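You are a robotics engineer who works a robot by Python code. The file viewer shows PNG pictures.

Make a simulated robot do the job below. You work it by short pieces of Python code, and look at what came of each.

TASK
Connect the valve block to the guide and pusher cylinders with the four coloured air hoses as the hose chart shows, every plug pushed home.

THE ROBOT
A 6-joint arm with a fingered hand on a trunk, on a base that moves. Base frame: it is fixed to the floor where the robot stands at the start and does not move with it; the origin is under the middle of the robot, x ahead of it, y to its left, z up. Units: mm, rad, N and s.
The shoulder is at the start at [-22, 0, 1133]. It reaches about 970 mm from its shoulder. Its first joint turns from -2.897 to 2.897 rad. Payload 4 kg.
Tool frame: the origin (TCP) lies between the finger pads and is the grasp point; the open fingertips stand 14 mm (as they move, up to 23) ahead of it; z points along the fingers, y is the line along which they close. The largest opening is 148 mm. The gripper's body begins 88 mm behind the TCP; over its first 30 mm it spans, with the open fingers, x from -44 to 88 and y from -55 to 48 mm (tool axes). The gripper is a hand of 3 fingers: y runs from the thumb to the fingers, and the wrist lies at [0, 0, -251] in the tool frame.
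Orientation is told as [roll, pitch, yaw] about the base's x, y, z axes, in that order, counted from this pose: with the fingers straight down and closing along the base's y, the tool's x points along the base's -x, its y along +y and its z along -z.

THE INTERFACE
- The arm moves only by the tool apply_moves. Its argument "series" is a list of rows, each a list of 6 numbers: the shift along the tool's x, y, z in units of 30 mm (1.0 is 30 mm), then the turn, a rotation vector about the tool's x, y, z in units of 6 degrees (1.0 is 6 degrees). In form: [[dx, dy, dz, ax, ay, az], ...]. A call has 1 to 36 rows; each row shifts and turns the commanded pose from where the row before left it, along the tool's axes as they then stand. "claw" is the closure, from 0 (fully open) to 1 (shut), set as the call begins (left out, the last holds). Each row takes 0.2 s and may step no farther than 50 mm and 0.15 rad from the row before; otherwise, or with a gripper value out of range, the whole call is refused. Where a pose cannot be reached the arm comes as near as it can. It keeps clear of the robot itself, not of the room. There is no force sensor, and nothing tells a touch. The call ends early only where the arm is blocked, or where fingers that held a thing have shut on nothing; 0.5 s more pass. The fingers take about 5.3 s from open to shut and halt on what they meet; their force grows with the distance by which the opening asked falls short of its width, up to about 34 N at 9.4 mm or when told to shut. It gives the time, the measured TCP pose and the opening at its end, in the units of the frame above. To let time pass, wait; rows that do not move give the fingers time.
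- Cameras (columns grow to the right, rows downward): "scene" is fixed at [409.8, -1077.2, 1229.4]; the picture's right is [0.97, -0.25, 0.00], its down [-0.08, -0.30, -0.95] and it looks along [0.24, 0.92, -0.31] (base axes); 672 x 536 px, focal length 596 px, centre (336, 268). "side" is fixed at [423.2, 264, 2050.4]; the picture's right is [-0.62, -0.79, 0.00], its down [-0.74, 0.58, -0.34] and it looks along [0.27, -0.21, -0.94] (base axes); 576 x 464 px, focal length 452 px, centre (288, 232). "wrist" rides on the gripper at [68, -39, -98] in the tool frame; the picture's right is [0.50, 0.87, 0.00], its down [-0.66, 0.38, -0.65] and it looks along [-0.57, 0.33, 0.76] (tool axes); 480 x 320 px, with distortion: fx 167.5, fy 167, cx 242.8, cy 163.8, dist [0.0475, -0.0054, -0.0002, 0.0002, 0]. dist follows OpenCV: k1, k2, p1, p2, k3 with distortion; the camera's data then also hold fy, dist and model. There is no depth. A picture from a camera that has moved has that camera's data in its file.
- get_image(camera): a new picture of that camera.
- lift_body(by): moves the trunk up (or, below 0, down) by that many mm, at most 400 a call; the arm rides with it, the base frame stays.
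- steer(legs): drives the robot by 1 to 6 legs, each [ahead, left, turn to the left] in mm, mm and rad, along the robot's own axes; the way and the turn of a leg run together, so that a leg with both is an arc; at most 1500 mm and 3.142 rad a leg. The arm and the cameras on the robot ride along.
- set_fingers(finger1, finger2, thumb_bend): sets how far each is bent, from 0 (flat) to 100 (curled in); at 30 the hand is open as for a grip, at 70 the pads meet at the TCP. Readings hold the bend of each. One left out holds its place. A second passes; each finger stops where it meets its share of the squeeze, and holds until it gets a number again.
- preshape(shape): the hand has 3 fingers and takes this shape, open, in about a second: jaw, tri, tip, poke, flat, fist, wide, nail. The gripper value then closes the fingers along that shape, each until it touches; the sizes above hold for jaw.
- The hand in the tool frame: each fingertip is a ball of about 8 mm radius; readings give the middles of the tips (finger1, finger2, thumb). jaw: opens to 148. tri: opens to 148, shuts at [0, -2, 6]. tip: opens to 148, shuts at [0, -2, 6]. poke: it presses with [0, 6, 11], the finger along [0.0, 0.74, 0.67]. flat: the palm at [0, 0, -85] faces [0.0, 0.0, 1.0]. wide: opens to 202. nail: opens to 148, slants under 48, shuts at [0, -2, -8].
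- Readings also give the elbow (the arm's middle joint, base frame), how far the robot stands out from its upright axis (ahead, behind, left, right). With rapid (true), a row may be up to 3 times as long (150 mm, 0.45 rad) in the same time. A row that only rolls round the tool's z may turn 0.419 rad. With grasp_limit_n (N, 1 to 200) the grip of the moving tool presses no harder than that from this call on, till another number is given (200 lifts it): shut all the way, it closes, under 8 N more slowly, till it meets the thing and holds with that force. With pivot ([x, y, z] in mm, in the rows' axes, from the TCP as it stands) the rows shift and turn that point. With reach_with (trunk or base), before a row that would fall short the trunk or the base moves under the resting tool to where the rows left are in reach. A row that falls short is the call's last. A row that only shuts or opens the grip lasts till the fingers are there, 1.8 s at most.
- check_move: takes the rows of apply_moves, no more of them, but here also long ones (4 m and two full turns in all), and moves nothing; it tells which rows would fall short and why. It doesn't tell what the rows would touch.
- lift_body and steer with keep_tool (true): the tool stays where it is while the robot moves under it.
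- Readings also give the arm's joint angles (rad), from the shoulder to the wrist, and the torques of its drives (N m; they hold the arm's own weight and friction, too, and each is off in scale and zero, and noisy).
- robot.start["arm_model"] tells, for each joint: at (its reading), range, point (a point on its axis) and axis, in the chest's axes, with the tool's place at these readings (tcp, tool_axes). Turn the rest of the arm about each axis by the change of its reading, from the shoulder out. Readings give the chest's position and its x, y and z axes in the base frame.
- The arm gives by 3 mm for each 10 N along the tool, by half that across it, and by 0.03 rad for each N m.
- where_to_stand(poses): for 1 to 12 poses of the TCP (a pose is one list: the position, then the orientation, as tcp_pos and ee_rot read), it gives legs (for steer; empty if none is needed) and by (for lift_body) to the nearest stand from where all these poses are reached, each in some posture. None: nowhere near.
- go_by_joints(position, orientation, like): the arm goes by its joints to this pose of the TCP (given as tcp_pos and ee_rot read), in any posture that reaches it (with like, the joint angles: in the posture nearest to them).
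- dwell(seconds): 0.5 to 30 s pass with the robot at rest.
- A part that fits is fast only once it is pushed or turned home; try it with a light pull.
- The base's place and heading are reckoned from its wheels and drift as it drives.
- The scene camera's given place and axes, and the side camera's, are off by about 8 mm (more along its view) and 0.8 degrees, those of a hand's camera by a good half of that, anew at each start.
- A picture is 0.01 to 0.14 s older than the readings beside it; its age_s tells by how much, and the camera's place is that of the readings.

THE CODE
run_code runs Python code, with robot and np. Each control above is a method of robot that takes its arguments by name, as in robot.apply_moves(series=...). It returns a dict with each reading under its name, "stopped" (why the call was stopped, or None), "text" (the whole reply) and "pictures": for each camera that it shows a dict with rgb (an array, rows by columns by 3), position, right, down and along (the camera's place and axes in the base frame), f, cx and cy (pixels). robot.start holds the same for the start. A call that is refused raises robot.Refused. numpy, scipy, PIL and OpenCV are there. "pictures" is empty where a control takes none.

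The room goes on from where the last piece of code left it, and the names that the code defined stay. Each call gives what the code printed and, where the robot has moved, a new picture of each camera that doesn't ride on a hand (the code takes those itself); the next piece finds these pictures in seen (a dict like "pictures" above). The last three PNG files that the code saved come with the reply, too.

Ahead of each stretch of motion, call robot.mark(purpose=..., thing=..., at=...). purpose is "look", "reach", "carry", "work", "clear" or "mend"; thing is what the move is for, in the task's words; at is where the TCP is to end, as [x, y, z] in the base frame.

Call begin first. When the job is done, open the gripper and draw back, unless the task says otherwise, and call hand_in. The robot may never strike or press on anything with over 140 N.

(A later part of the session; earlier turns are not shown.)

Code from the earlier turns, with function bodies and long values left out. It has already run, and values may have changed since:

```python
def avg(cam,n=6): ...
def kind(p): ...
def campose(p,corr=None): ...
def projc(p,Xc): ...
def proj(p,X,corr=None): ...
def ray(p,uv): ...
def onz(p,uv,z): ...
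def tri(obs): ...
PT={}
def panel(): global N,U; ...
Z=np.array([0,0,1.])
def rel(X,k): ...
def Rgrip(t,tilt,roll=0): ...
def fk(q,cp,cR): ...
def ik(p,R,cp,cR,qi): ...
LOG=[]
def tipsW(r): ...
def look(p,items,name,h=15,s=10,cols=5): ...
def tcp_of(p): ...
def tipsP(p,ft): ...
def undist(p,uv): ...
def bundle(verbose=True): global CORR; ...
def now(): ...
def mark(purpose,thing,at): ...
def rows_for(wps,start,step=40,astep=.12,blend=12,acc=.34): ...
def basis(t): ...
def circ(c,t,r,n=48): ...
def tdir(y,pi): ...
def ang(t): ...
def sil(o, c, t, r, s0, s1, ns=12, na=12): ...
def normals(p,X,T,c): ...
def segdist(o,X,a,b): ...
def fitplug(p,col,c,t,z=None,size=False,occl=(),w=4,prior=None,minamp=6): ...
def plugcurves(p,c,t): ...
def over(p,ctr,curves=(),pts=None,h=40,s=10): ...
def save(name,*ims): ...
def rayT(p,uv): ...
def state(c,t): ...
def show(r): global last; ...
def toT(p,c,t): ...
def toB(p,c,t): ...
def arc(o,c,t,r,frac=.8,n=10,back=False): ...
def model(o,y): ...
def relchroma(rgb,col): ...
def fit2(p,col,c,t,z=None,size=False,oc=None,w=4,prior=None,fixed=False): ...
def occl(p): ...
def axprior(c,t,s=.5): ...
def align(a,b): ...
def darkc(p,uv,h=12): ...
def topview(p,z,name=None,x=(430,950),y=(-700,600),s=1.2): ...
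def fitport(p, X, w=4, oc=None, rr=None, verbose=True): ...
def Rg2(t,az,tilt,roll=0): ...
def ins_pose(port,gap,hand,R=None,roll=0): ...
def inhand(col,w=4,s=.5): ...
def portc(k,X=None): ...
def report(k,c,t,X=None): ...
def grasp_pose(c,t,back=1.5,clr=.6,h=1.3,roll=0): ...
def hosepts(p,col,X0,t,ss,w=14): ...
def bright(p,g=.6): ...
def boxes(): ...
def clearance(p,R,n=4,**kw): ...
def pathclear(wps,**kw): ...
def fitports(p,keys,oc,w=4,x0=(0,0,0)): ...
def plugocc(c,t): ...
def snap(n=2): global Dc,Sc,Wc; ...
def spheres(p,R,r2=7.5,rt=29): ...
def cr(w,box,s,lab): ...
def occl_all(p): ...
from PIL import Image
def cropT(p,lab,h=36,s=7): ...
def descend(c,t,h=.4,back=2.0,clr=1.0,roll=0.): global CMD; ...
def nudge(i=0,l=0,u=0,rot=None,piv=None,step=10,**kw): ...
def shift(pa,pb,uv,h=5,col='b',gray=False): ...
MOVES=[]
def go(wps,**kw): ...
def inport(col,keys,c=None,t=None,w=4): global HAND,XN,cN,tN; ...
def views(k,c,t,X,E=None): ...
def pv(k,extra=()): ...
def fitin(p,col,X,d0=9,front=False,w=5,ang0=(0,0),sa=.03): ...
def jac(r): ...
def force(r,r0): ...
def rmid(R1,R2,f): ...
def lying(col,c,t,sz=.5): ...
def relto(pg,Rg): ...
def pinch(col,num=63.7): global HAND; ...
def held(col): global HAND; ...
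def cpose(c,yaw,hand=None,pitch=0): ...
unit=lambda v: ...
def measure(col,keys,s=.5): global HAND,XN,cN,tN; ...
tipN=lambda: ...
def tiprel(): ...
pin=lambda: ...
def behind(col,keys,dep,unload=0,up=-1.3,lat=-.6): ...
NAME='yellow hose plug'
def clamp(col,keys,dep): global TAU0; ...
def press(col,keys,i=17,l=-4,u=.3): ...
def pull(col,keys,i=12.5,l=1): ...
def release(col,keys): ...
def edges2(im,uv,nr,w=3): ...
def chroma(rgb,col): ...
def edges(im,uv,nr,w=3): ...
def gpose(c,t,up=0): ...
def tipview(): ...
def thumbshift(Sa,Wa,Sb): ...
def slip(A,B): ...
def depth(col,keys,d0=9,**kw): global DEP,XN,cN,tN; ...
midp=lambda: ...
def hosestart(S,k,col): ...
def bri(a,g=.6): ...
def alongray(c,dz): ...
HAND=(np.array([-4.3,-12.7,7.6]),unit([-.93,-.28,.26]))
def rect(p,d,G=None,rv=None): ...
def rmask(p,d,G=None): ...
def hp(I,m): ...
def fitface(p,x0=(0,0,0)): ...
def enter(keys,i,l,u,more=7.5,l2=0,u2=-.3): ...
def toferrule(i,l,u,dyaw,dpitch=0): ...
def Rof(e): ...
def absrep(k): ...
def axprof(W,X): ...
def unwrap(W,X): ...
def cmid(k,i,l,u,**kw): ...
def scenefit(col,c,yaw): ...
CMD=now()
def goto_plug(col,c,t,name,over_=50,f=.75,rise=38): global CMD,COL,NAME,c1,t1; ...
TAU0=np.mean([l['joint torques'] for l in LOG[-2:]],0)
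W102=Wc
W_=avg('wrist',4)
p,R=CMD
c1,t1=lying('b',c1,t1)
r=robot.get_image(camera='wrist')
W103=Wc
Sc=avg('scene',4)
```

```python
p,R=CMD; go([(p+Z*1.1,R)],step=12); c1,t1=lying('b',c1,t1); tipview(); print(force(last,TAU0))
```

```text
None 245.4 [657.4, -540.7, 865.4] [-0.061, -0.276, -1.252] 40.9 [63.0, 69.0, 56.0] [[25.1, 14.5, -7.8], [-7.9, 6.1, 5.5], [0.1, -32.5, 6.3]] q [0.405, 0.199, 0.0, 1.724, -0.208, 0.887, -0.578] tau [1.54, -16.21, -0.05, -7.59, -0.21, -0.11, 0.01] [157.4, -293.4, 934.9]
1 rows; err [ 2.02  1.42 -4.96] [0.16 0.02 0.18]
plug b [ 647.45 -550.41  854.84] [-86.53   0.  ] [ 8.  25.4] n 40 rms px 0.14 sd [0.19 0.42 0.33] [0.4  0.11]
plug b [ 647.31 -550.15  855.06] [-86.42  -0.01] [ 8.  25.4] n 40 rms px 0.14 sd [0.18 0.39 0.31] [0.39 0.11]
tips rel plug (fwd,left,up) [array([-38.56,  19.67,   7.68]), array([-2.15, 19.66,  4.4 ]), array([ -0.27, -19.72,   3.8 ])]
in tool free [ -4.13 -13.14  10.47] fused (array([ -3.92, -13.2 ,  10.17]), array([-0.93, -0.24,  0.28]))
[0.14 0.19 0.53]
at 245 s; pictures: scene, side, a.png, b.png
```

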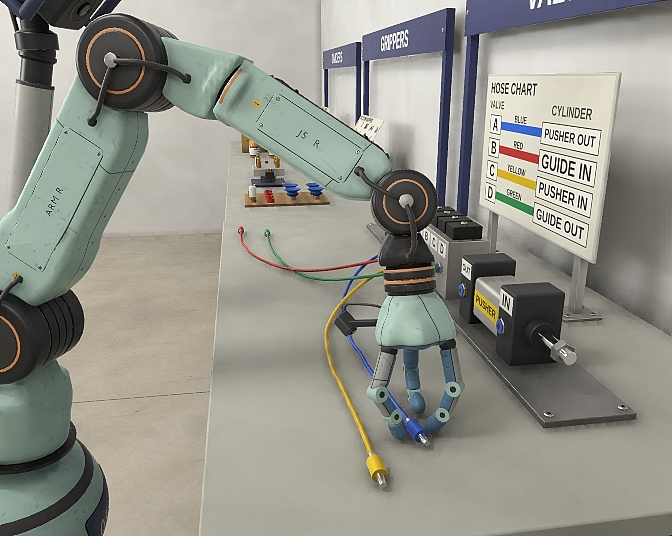

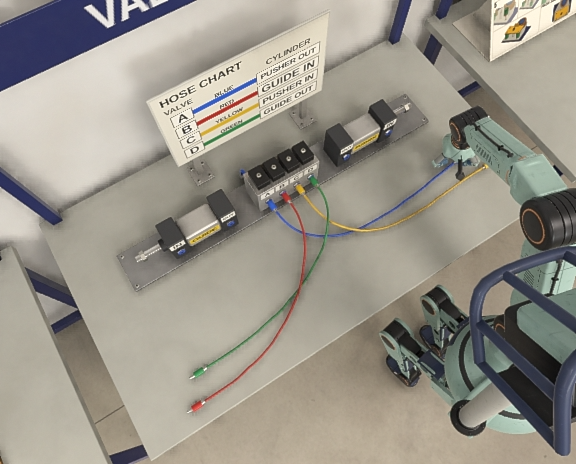

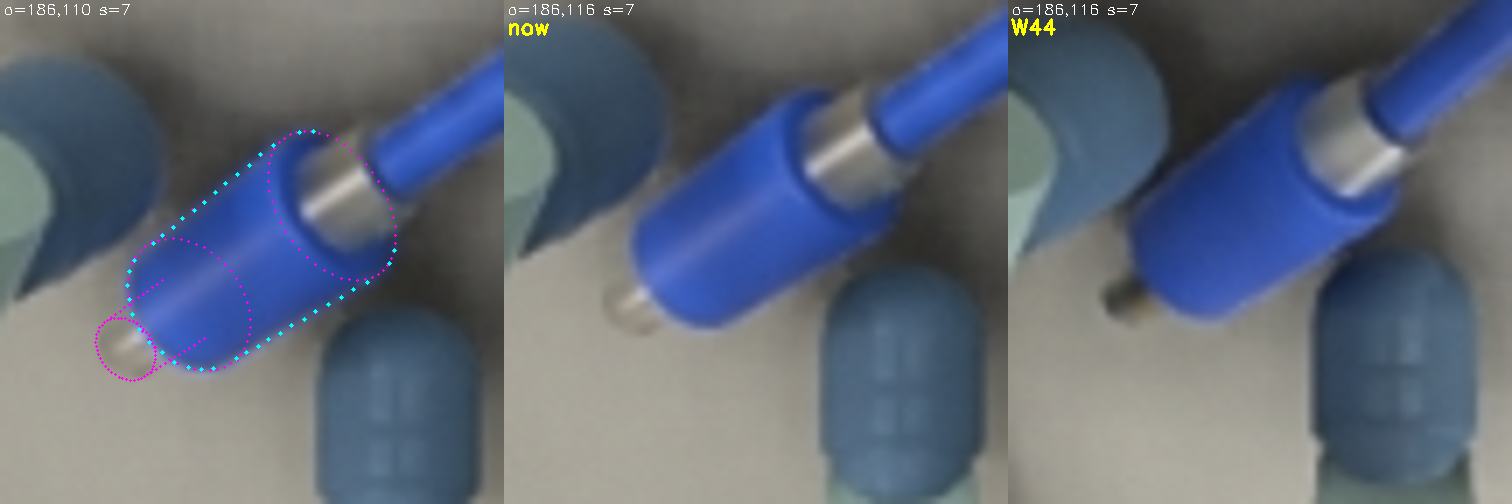

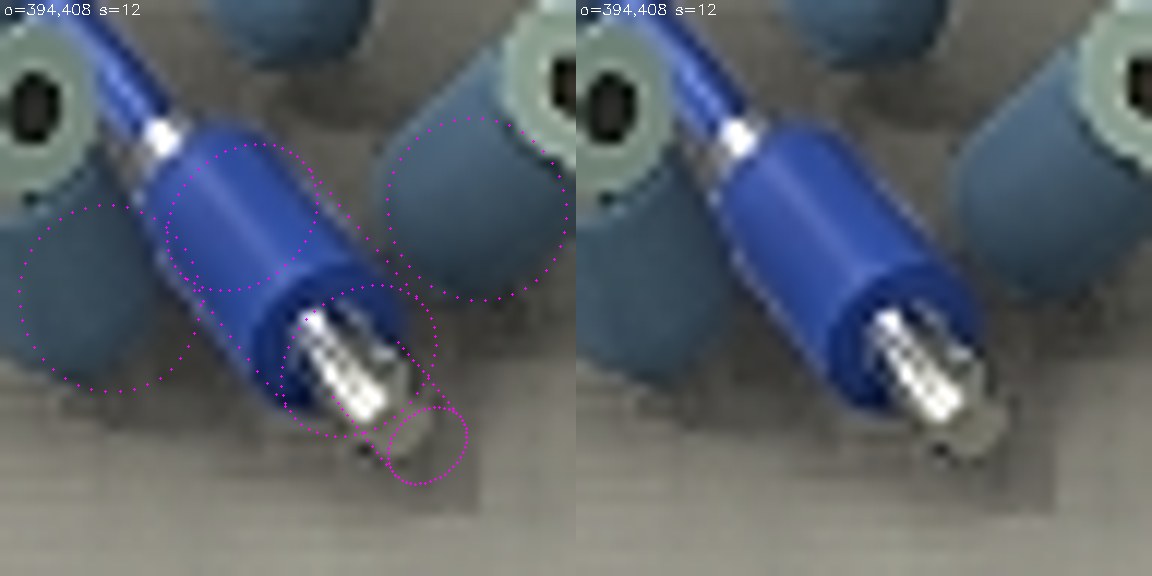

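```python
pinch('b'); print(force(last,TAU0)); c1=toB(Wc,*HAND)[0]; tipview()
```

```text
None 246.7 [655.7, -540.5, 865.1] [-0.061, -0.277, -1.252] 30.5 [63.0, 69.0, 64.0] [[25.1, 14.5, -7.8], [-8.0, 6.1, 7.1], [0.0, -19.4, 5.8]] q [0.405, 0.199, 0.0, 1.723, -0.208, 0.888, -0.578] tau [1.27, -15.53, -0.21, -6.78, -0.14, -0.09, 0.01] [157.3, -293.3, 934.9]
plug b [ 651.39 -549.17  855.14] [-90.84   0.89] [ 8.  25.4] n 22 rms px 0.09 sd [0.39 0.54 0.56] [1.01 1.31]
plug b [ 651.45 -549.25  855.06] [-90.88   0.97] [ 8.  25.4] n 22 rms px 0.1 sd [0.41 0.56 0.59] [1.01 1.34]
tips rel plug (fwd,left,up) [array([-38.91,  12.82,   8.24]), array([-2.15, 15.71,  2.88]), array([ -1.86, -11.04,   3.49])]
HAND (array([-4.28, -9.31,  9.98]), array([-0.91, -0.31,  0.26])) tcp moved [0.25 0.11 0.03] d 26.75705514439136
[ 0.11  0.16 -1.41]
at 247 s; pictures: scene, side, a.png, b.png
```

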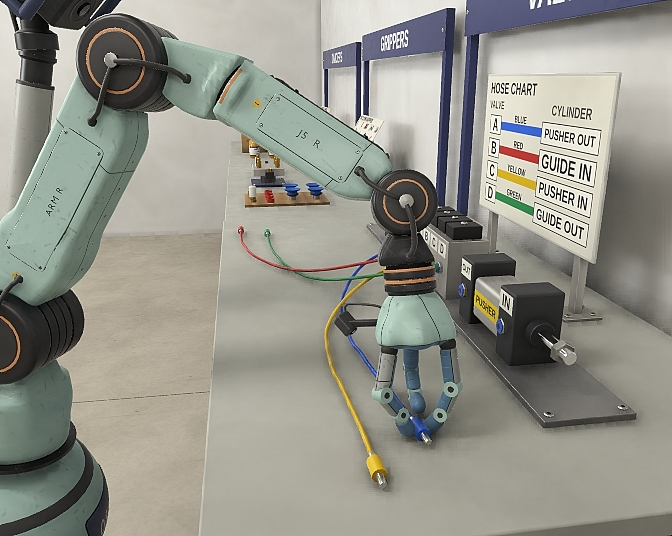

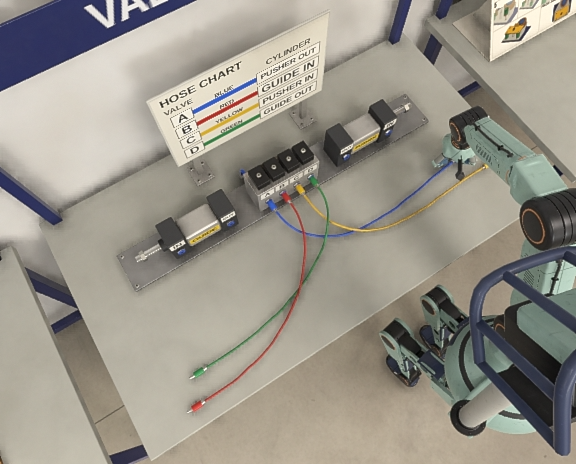

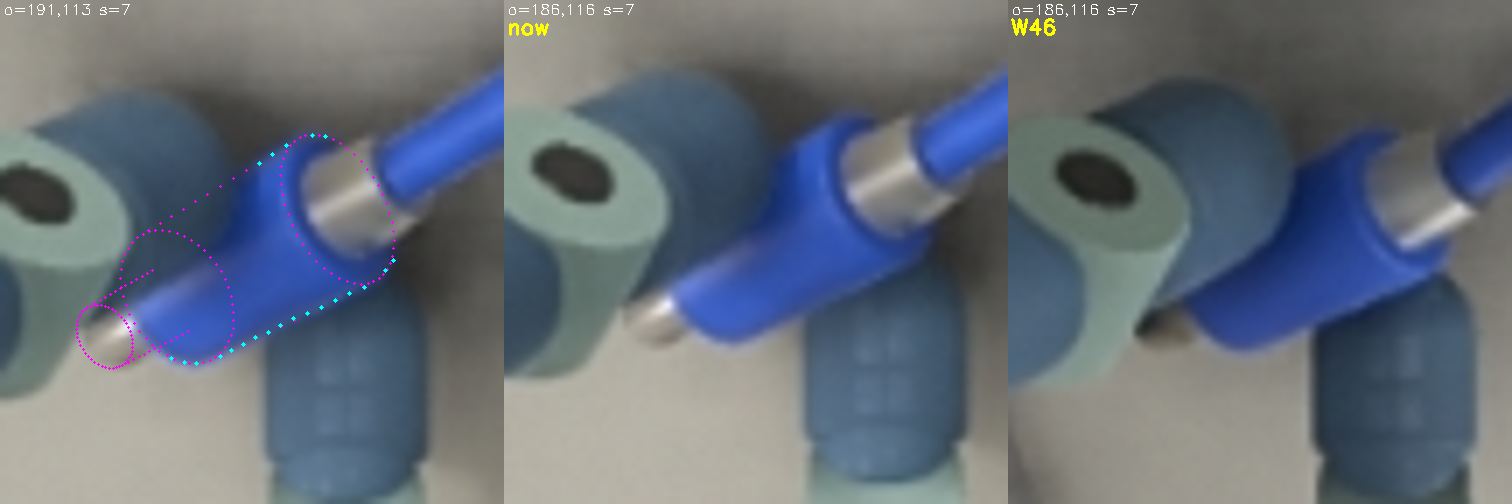

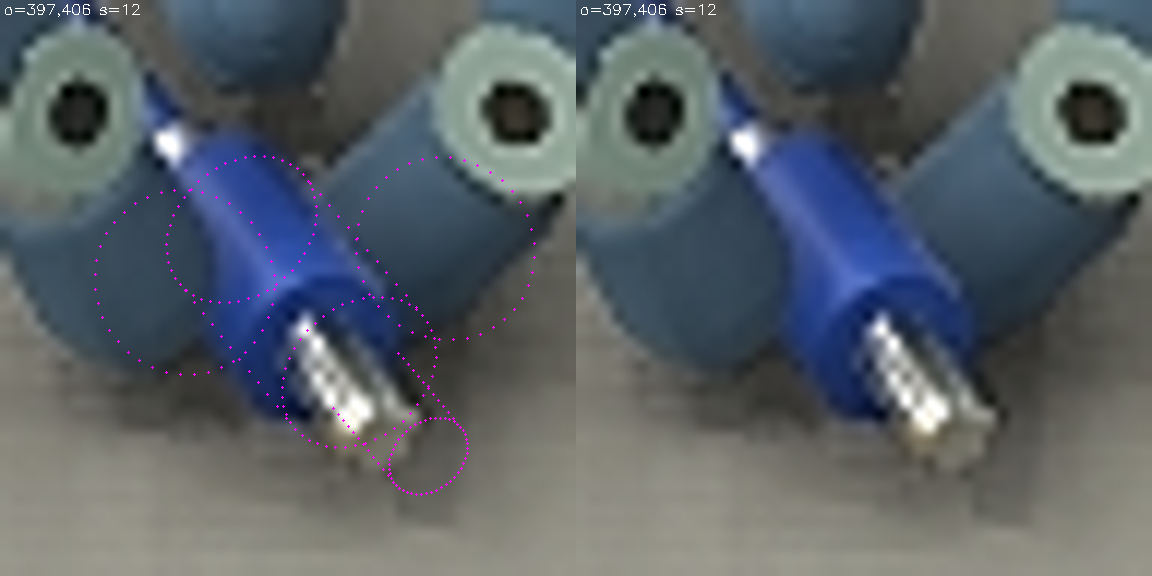

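```python
Wa=Wc; CMD=now()
mark('carry',NAME+' to PUSHER OUT',ins_pose(PT['PO'],2,HAND)[0])
p,R=CMD; go([(p+Z*12+np.array([0,4,0]),R)],step=6)
snap(); c,t,E=inhand('b',w=5,s=.5); slip(Wa,Wc); print(force(last,TAU0))
save('a.png',over(Wc,c,plugcurves(Wc,c,t),E,h=36,s=7),cropT(Wc,'now'),cropT(Wa,'before')); c1,t1=c,t; tipview()
```

```text
None 248.1 [658.0, -536.2, 878.2] [-0.06, -0.277, -1.254] 32.0 [63.0, 70.0, 61.0] [[25.1, 14.5, -7.8], [-6.9, 3.4, 6.1], [-0.2, -22.8, 5.7]] q [0.4, 0.18, 0.0, 1.71, -0.204, 0.918, -0.579] tau [1.36, -16.4, -0.16, -7.62, -0.25, -0.06, -0.01] [157.4, -293.3, 934.9]
5 rows; err [-2.2  -0.3   2.52] [ 0.06  0.01 -0.07]
plug b [ 648.73 -545.62  869.91] [-91.01   2.85] [ 8.  25.4] n 20 rms px 0.16 sd [0.29 0.43 0.44] [1.18 1.67]
tips rel plug (fwd,left,up) [array([-38.81,  13.19,   9.36]), array([-2.66, 13.2 ,  3.55]), array([ -0.68, -13.77,   3.6 ])]
in hand (array([-4.37, -9.8 ,  9.77]), array([-0.92, -0.31,  0.23]))
rear shift: fwd mm 0.45 perp px (+ = up/left) -0.54
[-0.1   0.26  0.94]
at 248 s; pictures: scene, side, a.png, b.png
```

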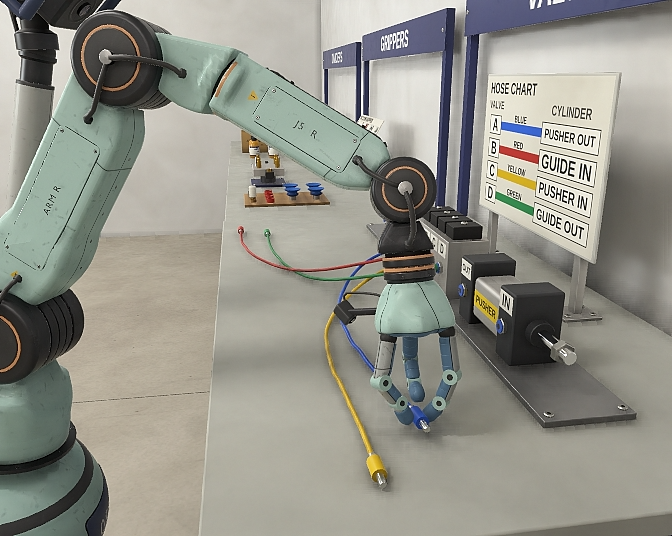

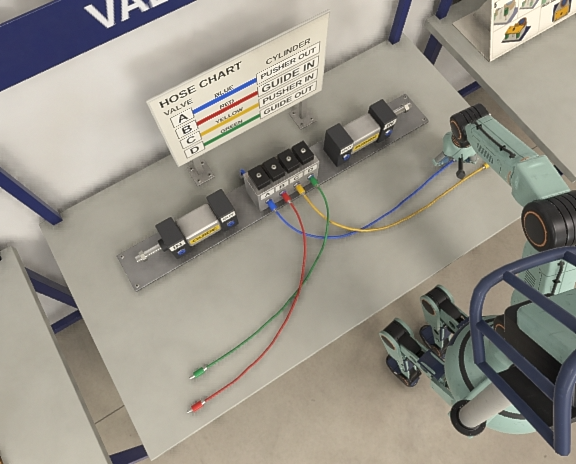

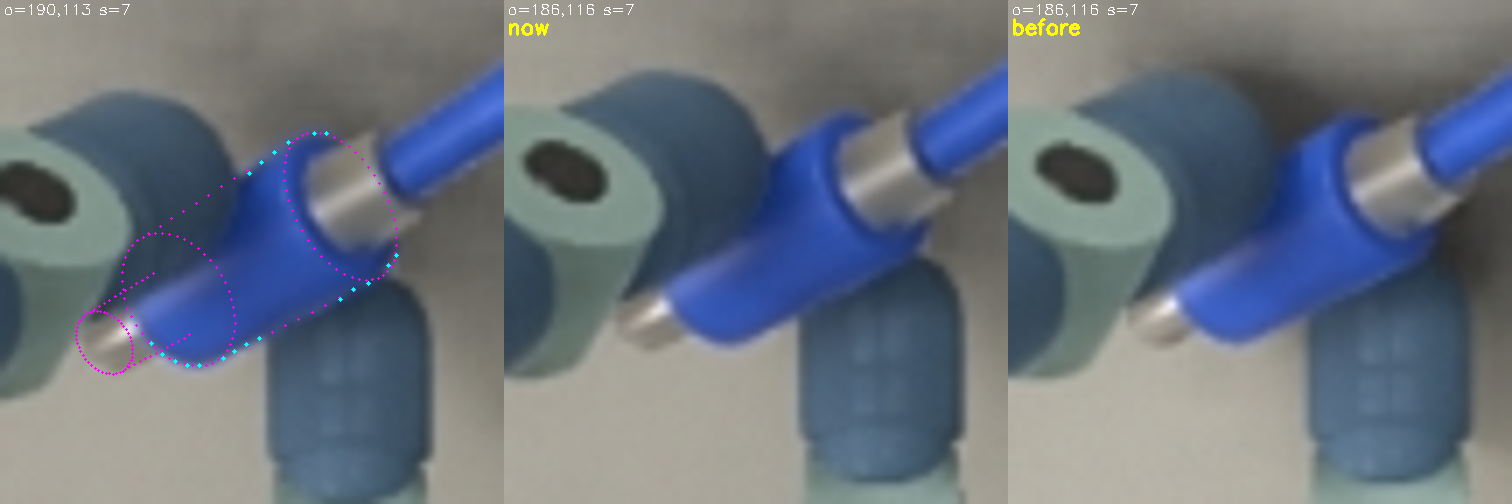

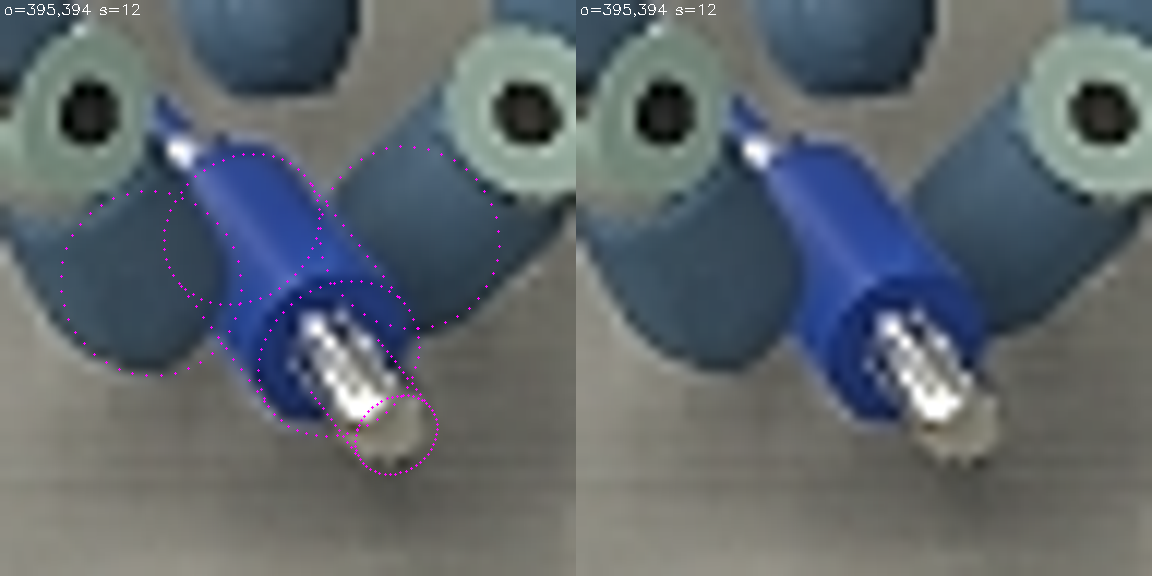

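```python
HAND=toT(Wc,c,t); CMD=now()
H2=(HAND[0],unit(np.array([-.93,-.32,.17])))
wps=[cpose([655,-495,893],-79,pitch=3),cpose([680,-400,908],-52,H2),cpose([720,-315,912],-25,H2),cpose([768,-266,911],-8,H2),ins_pose(PT['PO'],8,H2)]
print(pathclear(wps,rt=23,r2=8)); print(robot.check_move(series=rows_for(wps,CMD,step=30,astep=.1,blend=10))['text'])
go(wps,step=30,astep=.1,blend=10)
KEYS=['PO','PI']; EXTRA=[]
measure('b',KEYS,s=.3)
```

```text
(23.5, 'F2dip', 'PO')
every row is in reach
fingertips at the last pose, as now bent (base frame): [[762.0, -246.0, 922.0], [798.0, -250.0, 914.0], [797.0, -277.0, 915.0]]
None 252.1 [791.5, -254.1, 917.5] [-0.05, -0.163, 0.242] 32.0 [63.0, 70.0, 61.0] [[25.1, 14.5, -7.8], [-6.9, 3.4, 6.1], [-0.2, -22.8, 5.7]] q [-0.086, 0.307, 0.0, 1.344, -0.049, 1.096, -1.705] tau [0.46, -19.89, -0.18, -7.79, 0.02, -0.26, -0.02] [157.4, -293.4, 934.9]
18 rows; err [ 1.77 -0.94 -0.29] [ 0.14 -0.07 -0.03]
plug b [ 799.73 -263.8   911.04] [-4.87 -1.59] [ 8.  25.4] n 20 rms px 0.14 sd [0.29 0.2  0.38] [1.15 1.74]
tips rel plug (fwd,left,up) [array([-38.31,  13.9 ,   9.64]), array([-2.35, 13.44,  2.75]), array([ -0.58, -13.54,   3.5 ])]
in hand (array([-4.34, -9.91,  9.25]), array([-0.93, -0.31,  0.2 ]))
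ports shift (in,left,up) [ 0.13 -1.54  1.75] sd [0.95 0.49 0.79] n [12, 0] rms 0.09
tip rel port (in,left,up) [-6.36  0.96 -2.29] yaw,pitch off [ 0.6  -1.59]
at 252 s; pictures: scene, side, a.png, b.png
```

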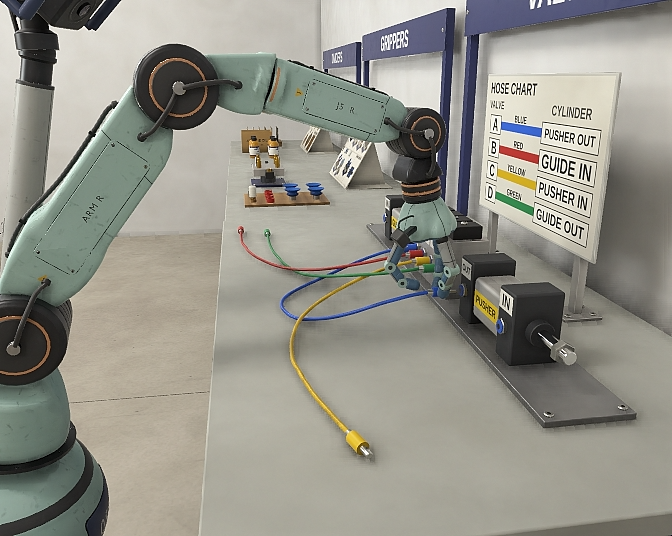

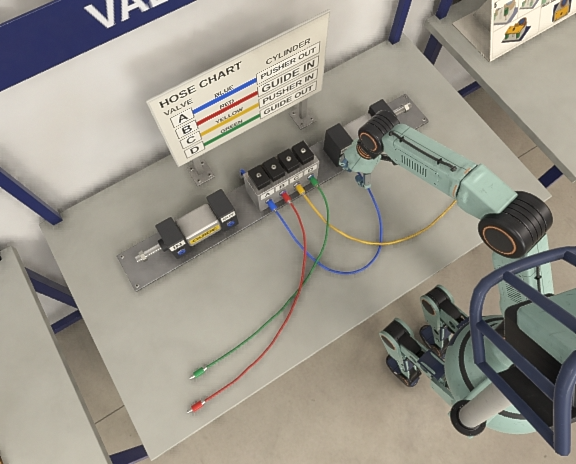

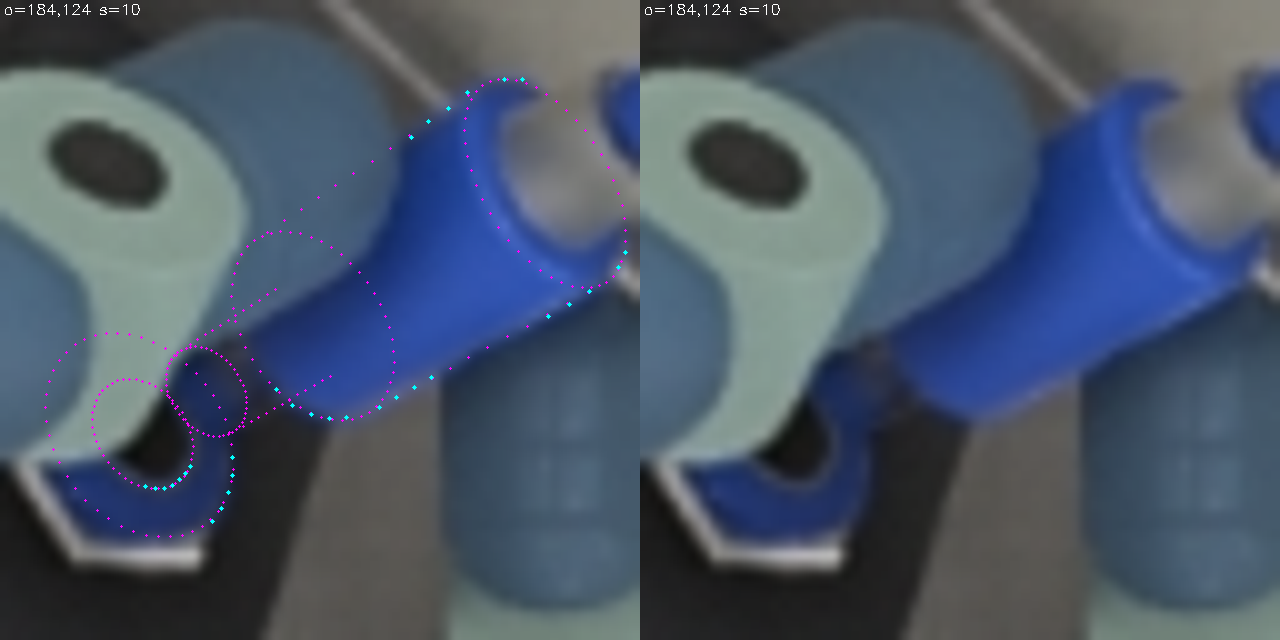

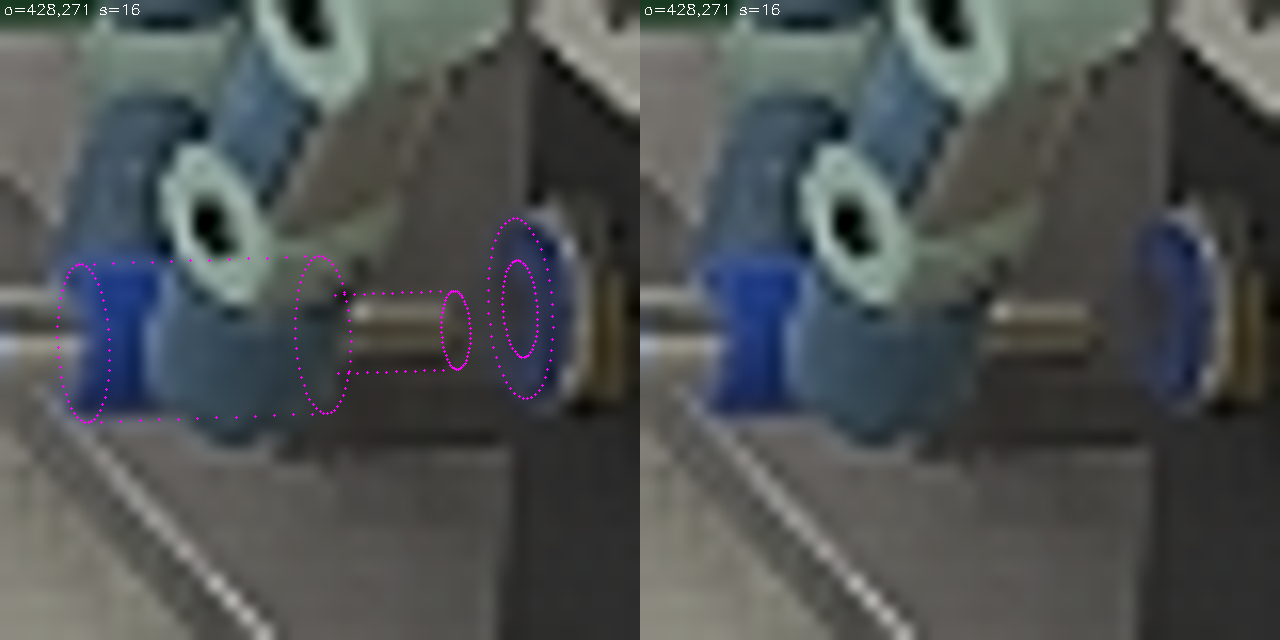

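```python
W104=Wc
nudge(5,-.8,1.4,rot=(0,-1.6,0),piv=tipN(),step=12); measure('b',KEYS,s=.3); Image.fromarray(Wc['rgb']).resize((1440,960),Image.BICUBIC).save('c.png')
```

```text
None 253.4 [795.3, -256.1, 919.2] [-0.07, -0.19, 0.242] 32.0 [63.0, 70.0, 61.0] [[25.1, 14.5, -7.8], [-6.9, 3.4, 6.1], [-0.2, -22.8, 5.7]] q [-0.087, 0.297, 0.0, 1.36, -0.068, 1.059, -1.696] tau [0.0, -19.49, -0.06, -7.88, -0.09, -0.24, 0.02] [157.3, -293.3, 934.9]
2 rows; err [ 0.6  -0.56 -1.24] [-0.42 -0.19  0.05]
plug b [ 803.43 -264.63  910.66] [-4.49 -0.08] [ 8.  25.4] n 20 rms px 0.13 sd [0.28 0.19 0.36] [1.12 1.69]
tips rel plug (fwd,left,up) [array([-38.22,  14.08,   9.52]), array([-2.24, 13.36,  2.79]), array([ -0.62, -13.62,   3.81])]
in hand (array([-4.3 , -9.77,  9.42]), array([-0.93, -0.3 ,  0.2 ]))
ports shift (in,left,up) [ 0.21  0.48 -0.27] sd [0.96 0.53 0.8 ] n [12, 0] rms 0.23
tip rel port (in,left,up) [-2.67 -1.37  0.06] yaw,pitch off [ 0.98 -0.08]
at 253 s; pictures: scene, side, a.png, b.png, c.png
```

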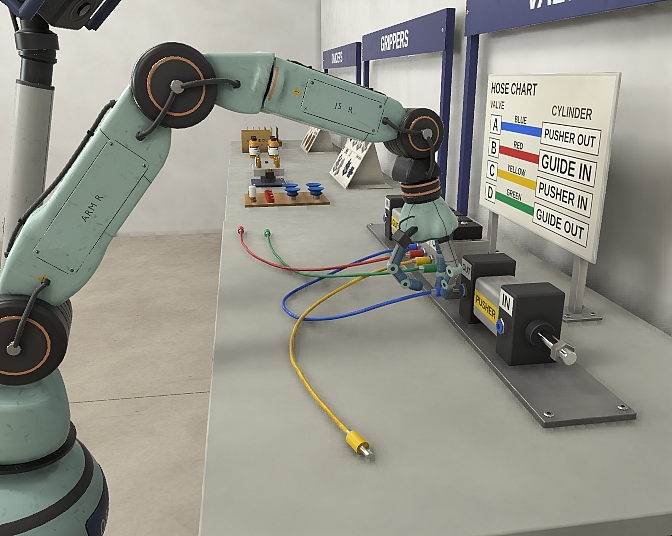

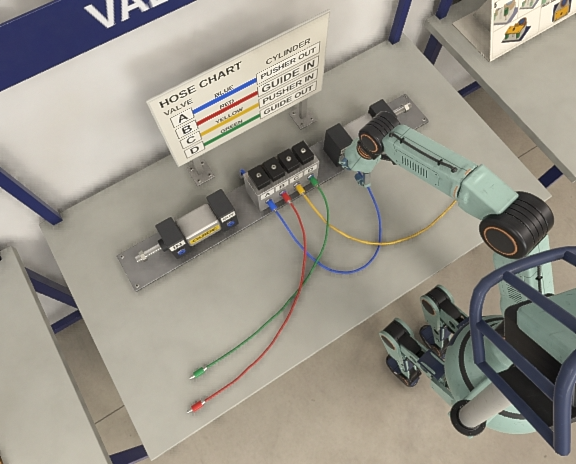

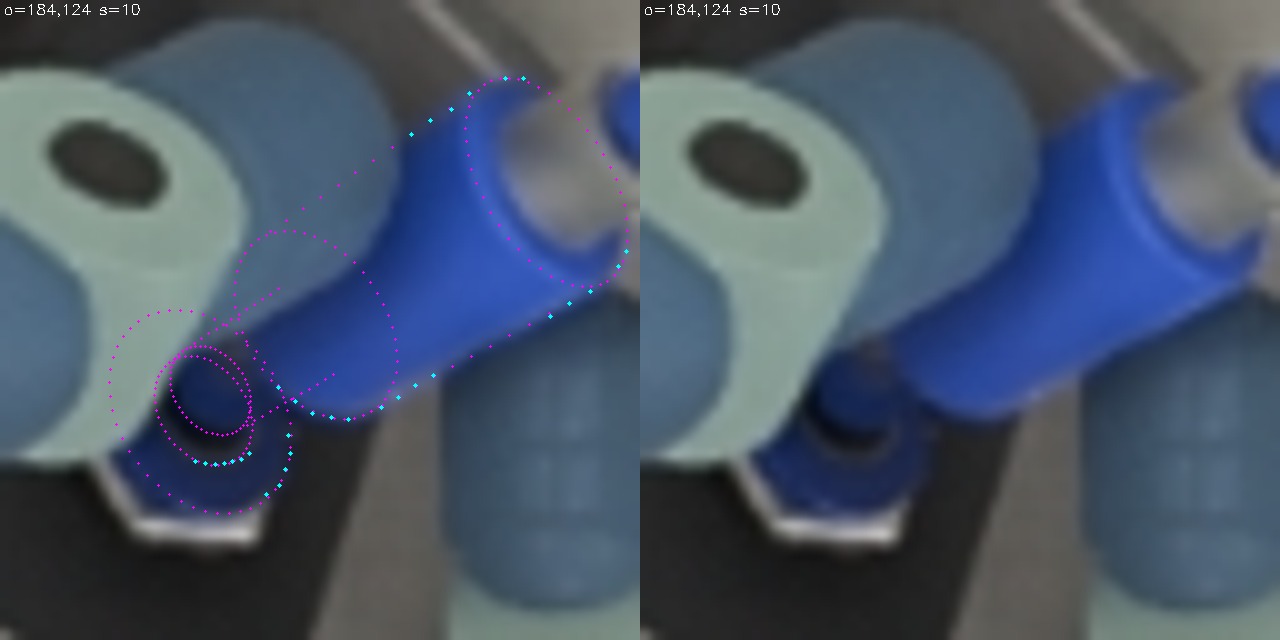

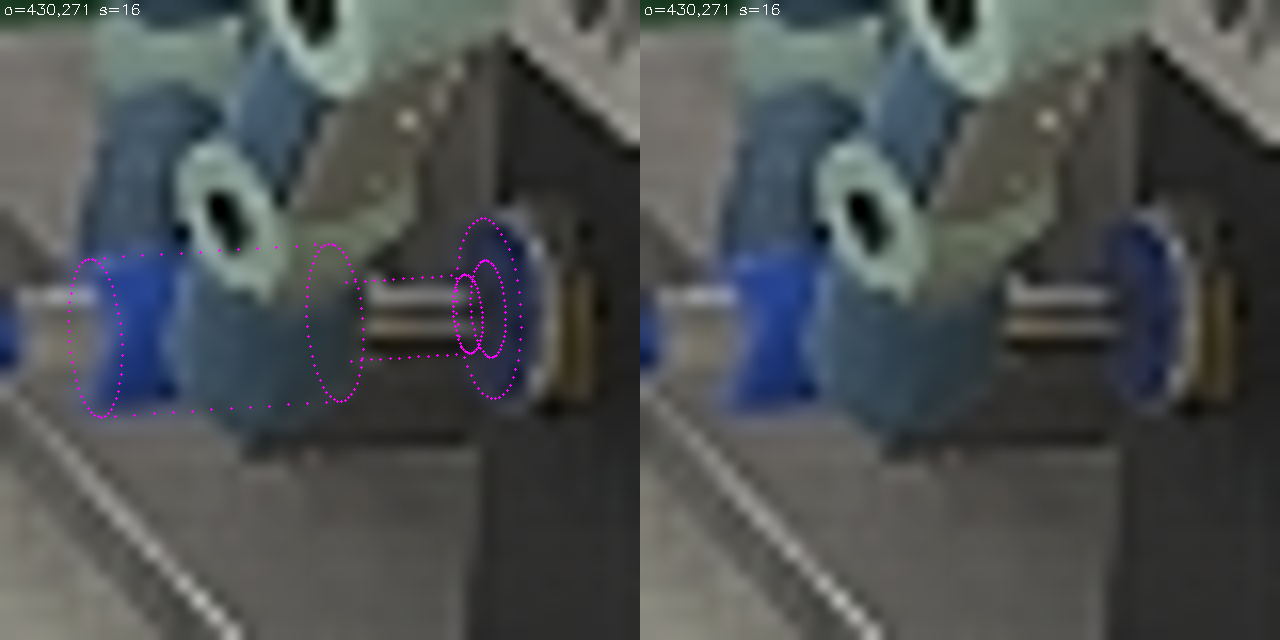

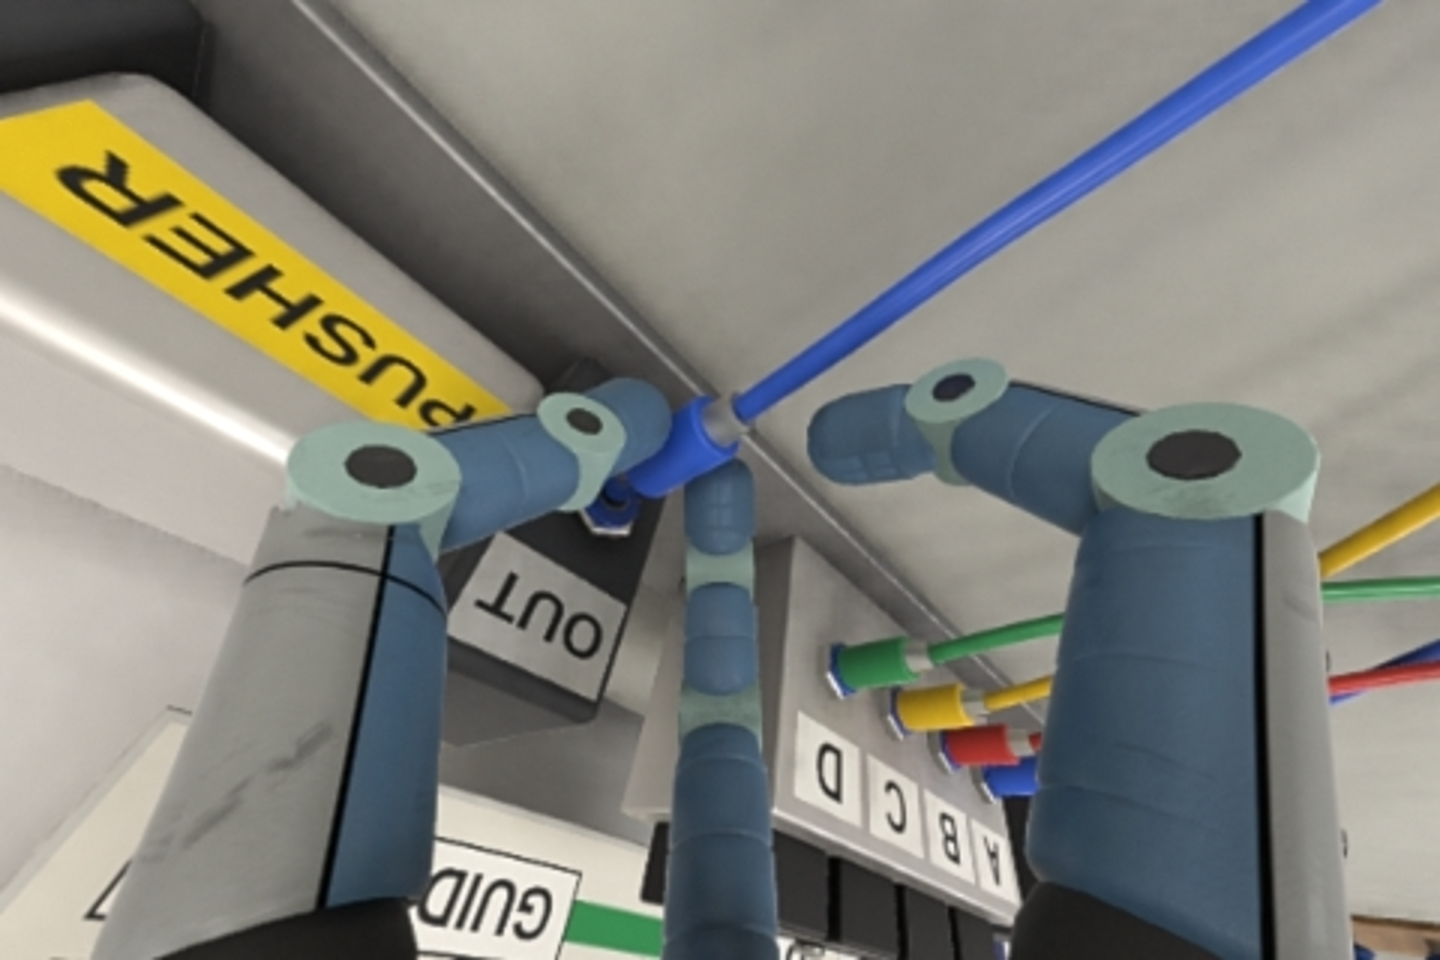

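```python
nudge(1.4,1.25,-.1,step=12); measure('b',KEYS,s=.3)
```

```text
None 253.9 [797.8, -256.8, 919.7] [-0.07, -0.189, 0.242] 32.0 [63.0, 70.0, 61.0] [[25.1, 14.5, -7.8], [-6.9, 3.4, 6.1], [-0.2, -22.8, 5.7]] q [-0.089, 0.302, 0.0, 1.353, -0.068, 1.063, -1.695] tau [-0.11, -19.04, -0.26, -8.13, -0.11, -0.21, 0.04] [157.4, -293.3, 934.9]
1 rows; err [ 1.42 -0.59 -1.22] [-0.4  -0.19  0.01]
plug b [ 805.75 -263.71  910.82] [-4.3  -1.03] [ 8.  25.4] n 20 rms px 0.15 sd [0.28 0.19 0.36] [1.13 1.7 ]
tips rel plug (fwd,left,up) [array([-38.31,  14.38,   8.65]), array([-2.23, 13.52,  2.51]), array([ -0.73, -13.47,   3.55])]
in hand (array([-4.3 , -9.93,  9.19]), array([-0.93, -0.3 ,  0.22]))
ports shift (in,left,up) [0.28 0.47 0.94] sd [0.99 0.55 0.85] n [10, 0] rms 0.17
tip rel port (in,left,up) [-0.52 -0.12 -1.44] yaw,pitch off [ 1.17 -1.03]
at 254 s; pictures: scene, side, a.png, b.png
```

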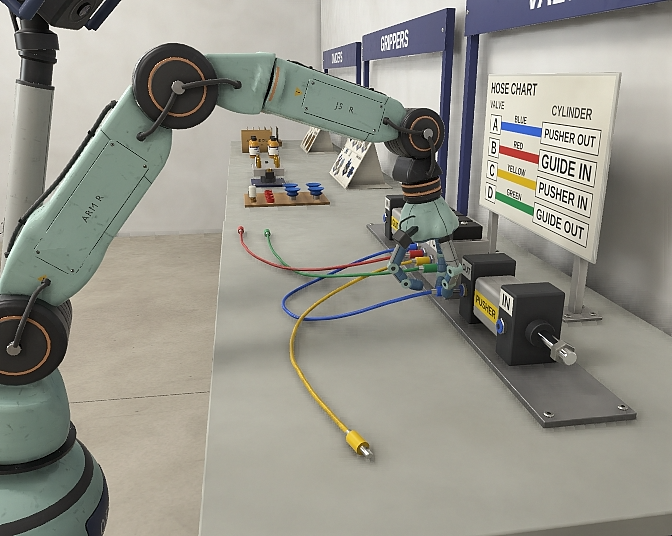

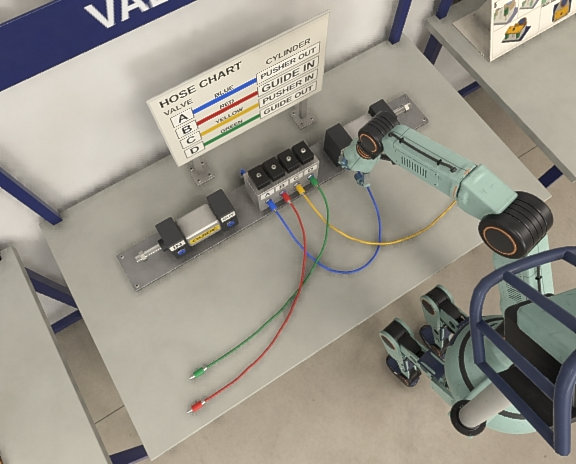

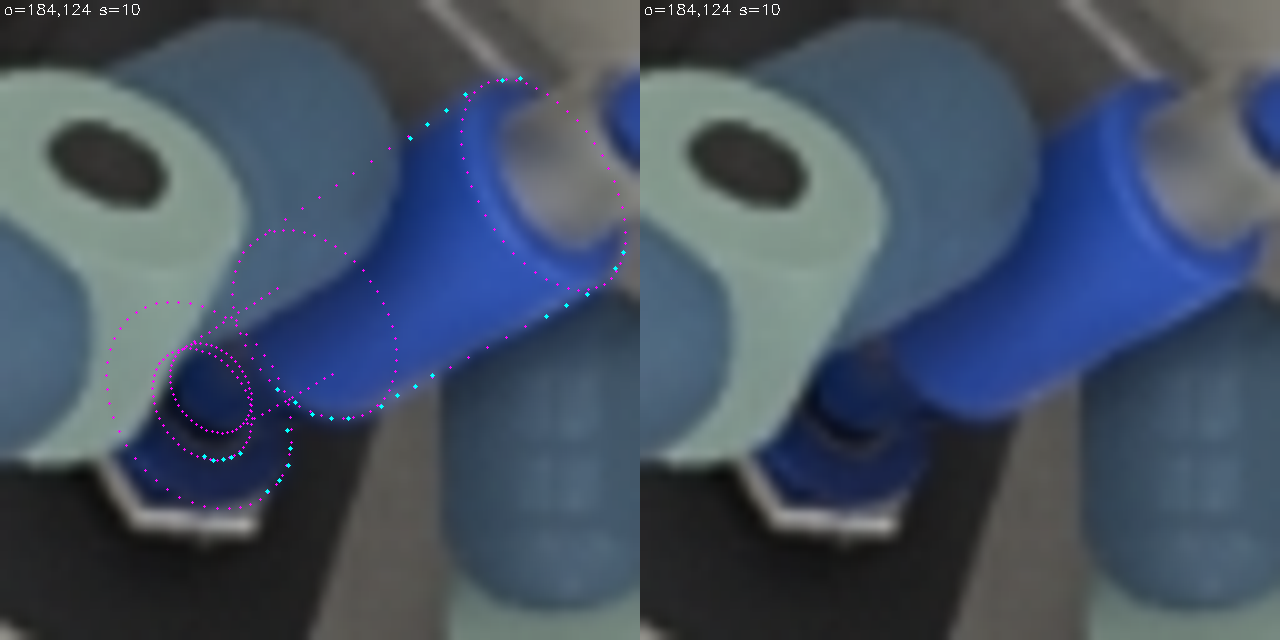

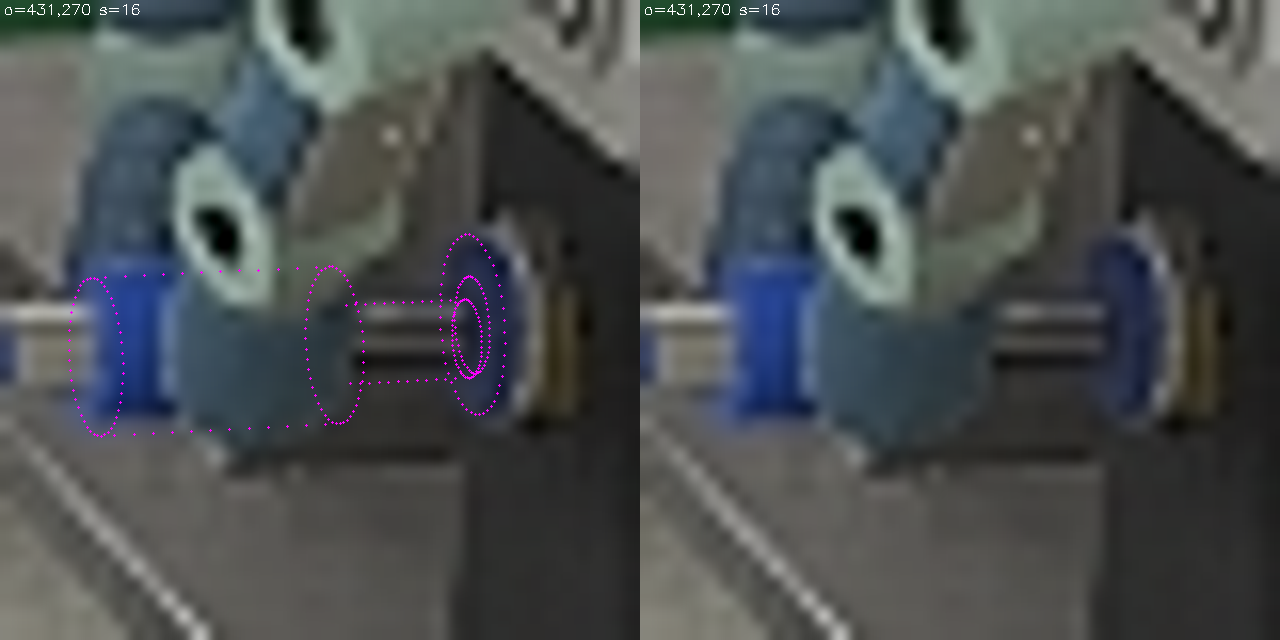

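```python
TAU0=np.mean([l['joint torques'] for l in LOG[-3:]],0)
mark('work','push the '+NAME+' into PUSHER OUT',now()[0]+N*11)
enter(KEYS,4.6,.8,-.1,more=7.5,u2=0)
```

```text
None 254.7 [801.5, -255.9, 919.4] [-0.07, -0.189, 0.242] 32.0 [63.0, 70.0, 61.0] [[25.1, 14.5, -7.8], [-6.9, 3.4, 6.1], [-0.2, -22.8, 5.7]] q [-0.089, 0.314, 0.0, 1.333, -0.068, 1.073, -1.696] tau [0.24, -19.92, -0.31, -8.18, -0.08, -0.47, 0.01] [157.3, -293.4, 934.9]
1 rows; err [-0.47 -1.28 -0.03] [-0.39 -0.1  -0.11]
rear shift: fwd mm -0.13 perp px (+ = up/left) 0.11
force [0.8  0.05 0.24]
None 255.6 [807.4, -254.4, 919.0] [-0.07, -0.189, 0.241] 32.0 [63.0, 70.0, 61.0] [[25.1, 14.5, -7.8], [-6.9, 3.4, 6.1], [-0.2, -22.8, 5.7]] q [-0.087, 0.335, 0.0, 1.297, -0.066, 1.089, -1.696] tau [0.14, -20.13, -0.04, -9.81, 0.04, -1.17, -0.1] [157.3, -293.8, 935.3]
2 rows; err [-1.73 -1.19  1.22] [-0.32 -0.09 -0.12]
force [3.47 1.06 1.62]
plug b [ 813.42 -264.52  913.08] [-4.84 -2.9 ] [ 8.  25.4] n 23 rms px 0.11 sd [0.53 0.29 0.6 ] [1.08 1.72]
tips rel plug (fwd,left,up) [array([-37.4 ,  14.06,   7.59]), array([-1.14, 13.46,  2.57]), array([  0.52, -13.52,   3.63])]
in hand (array([-3.12, -9.5 ,  8.98]), array([-0.92, -0.3 ,  0.25]))
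ports shift (in,left,up) [ 0. -0. -0.] sd [1.   1.22 2.78] n [1, 0] rms 0.3
tip rel port (in,left,up) [7.44 0.02 0.89] yaw,pitch off [ 0.63 -2.9 ]
rear shift: fwd mm -1.65 perp px (+ = up/left) 0.46
at 256 s; pictures: scene, side, a.png, b.png
```

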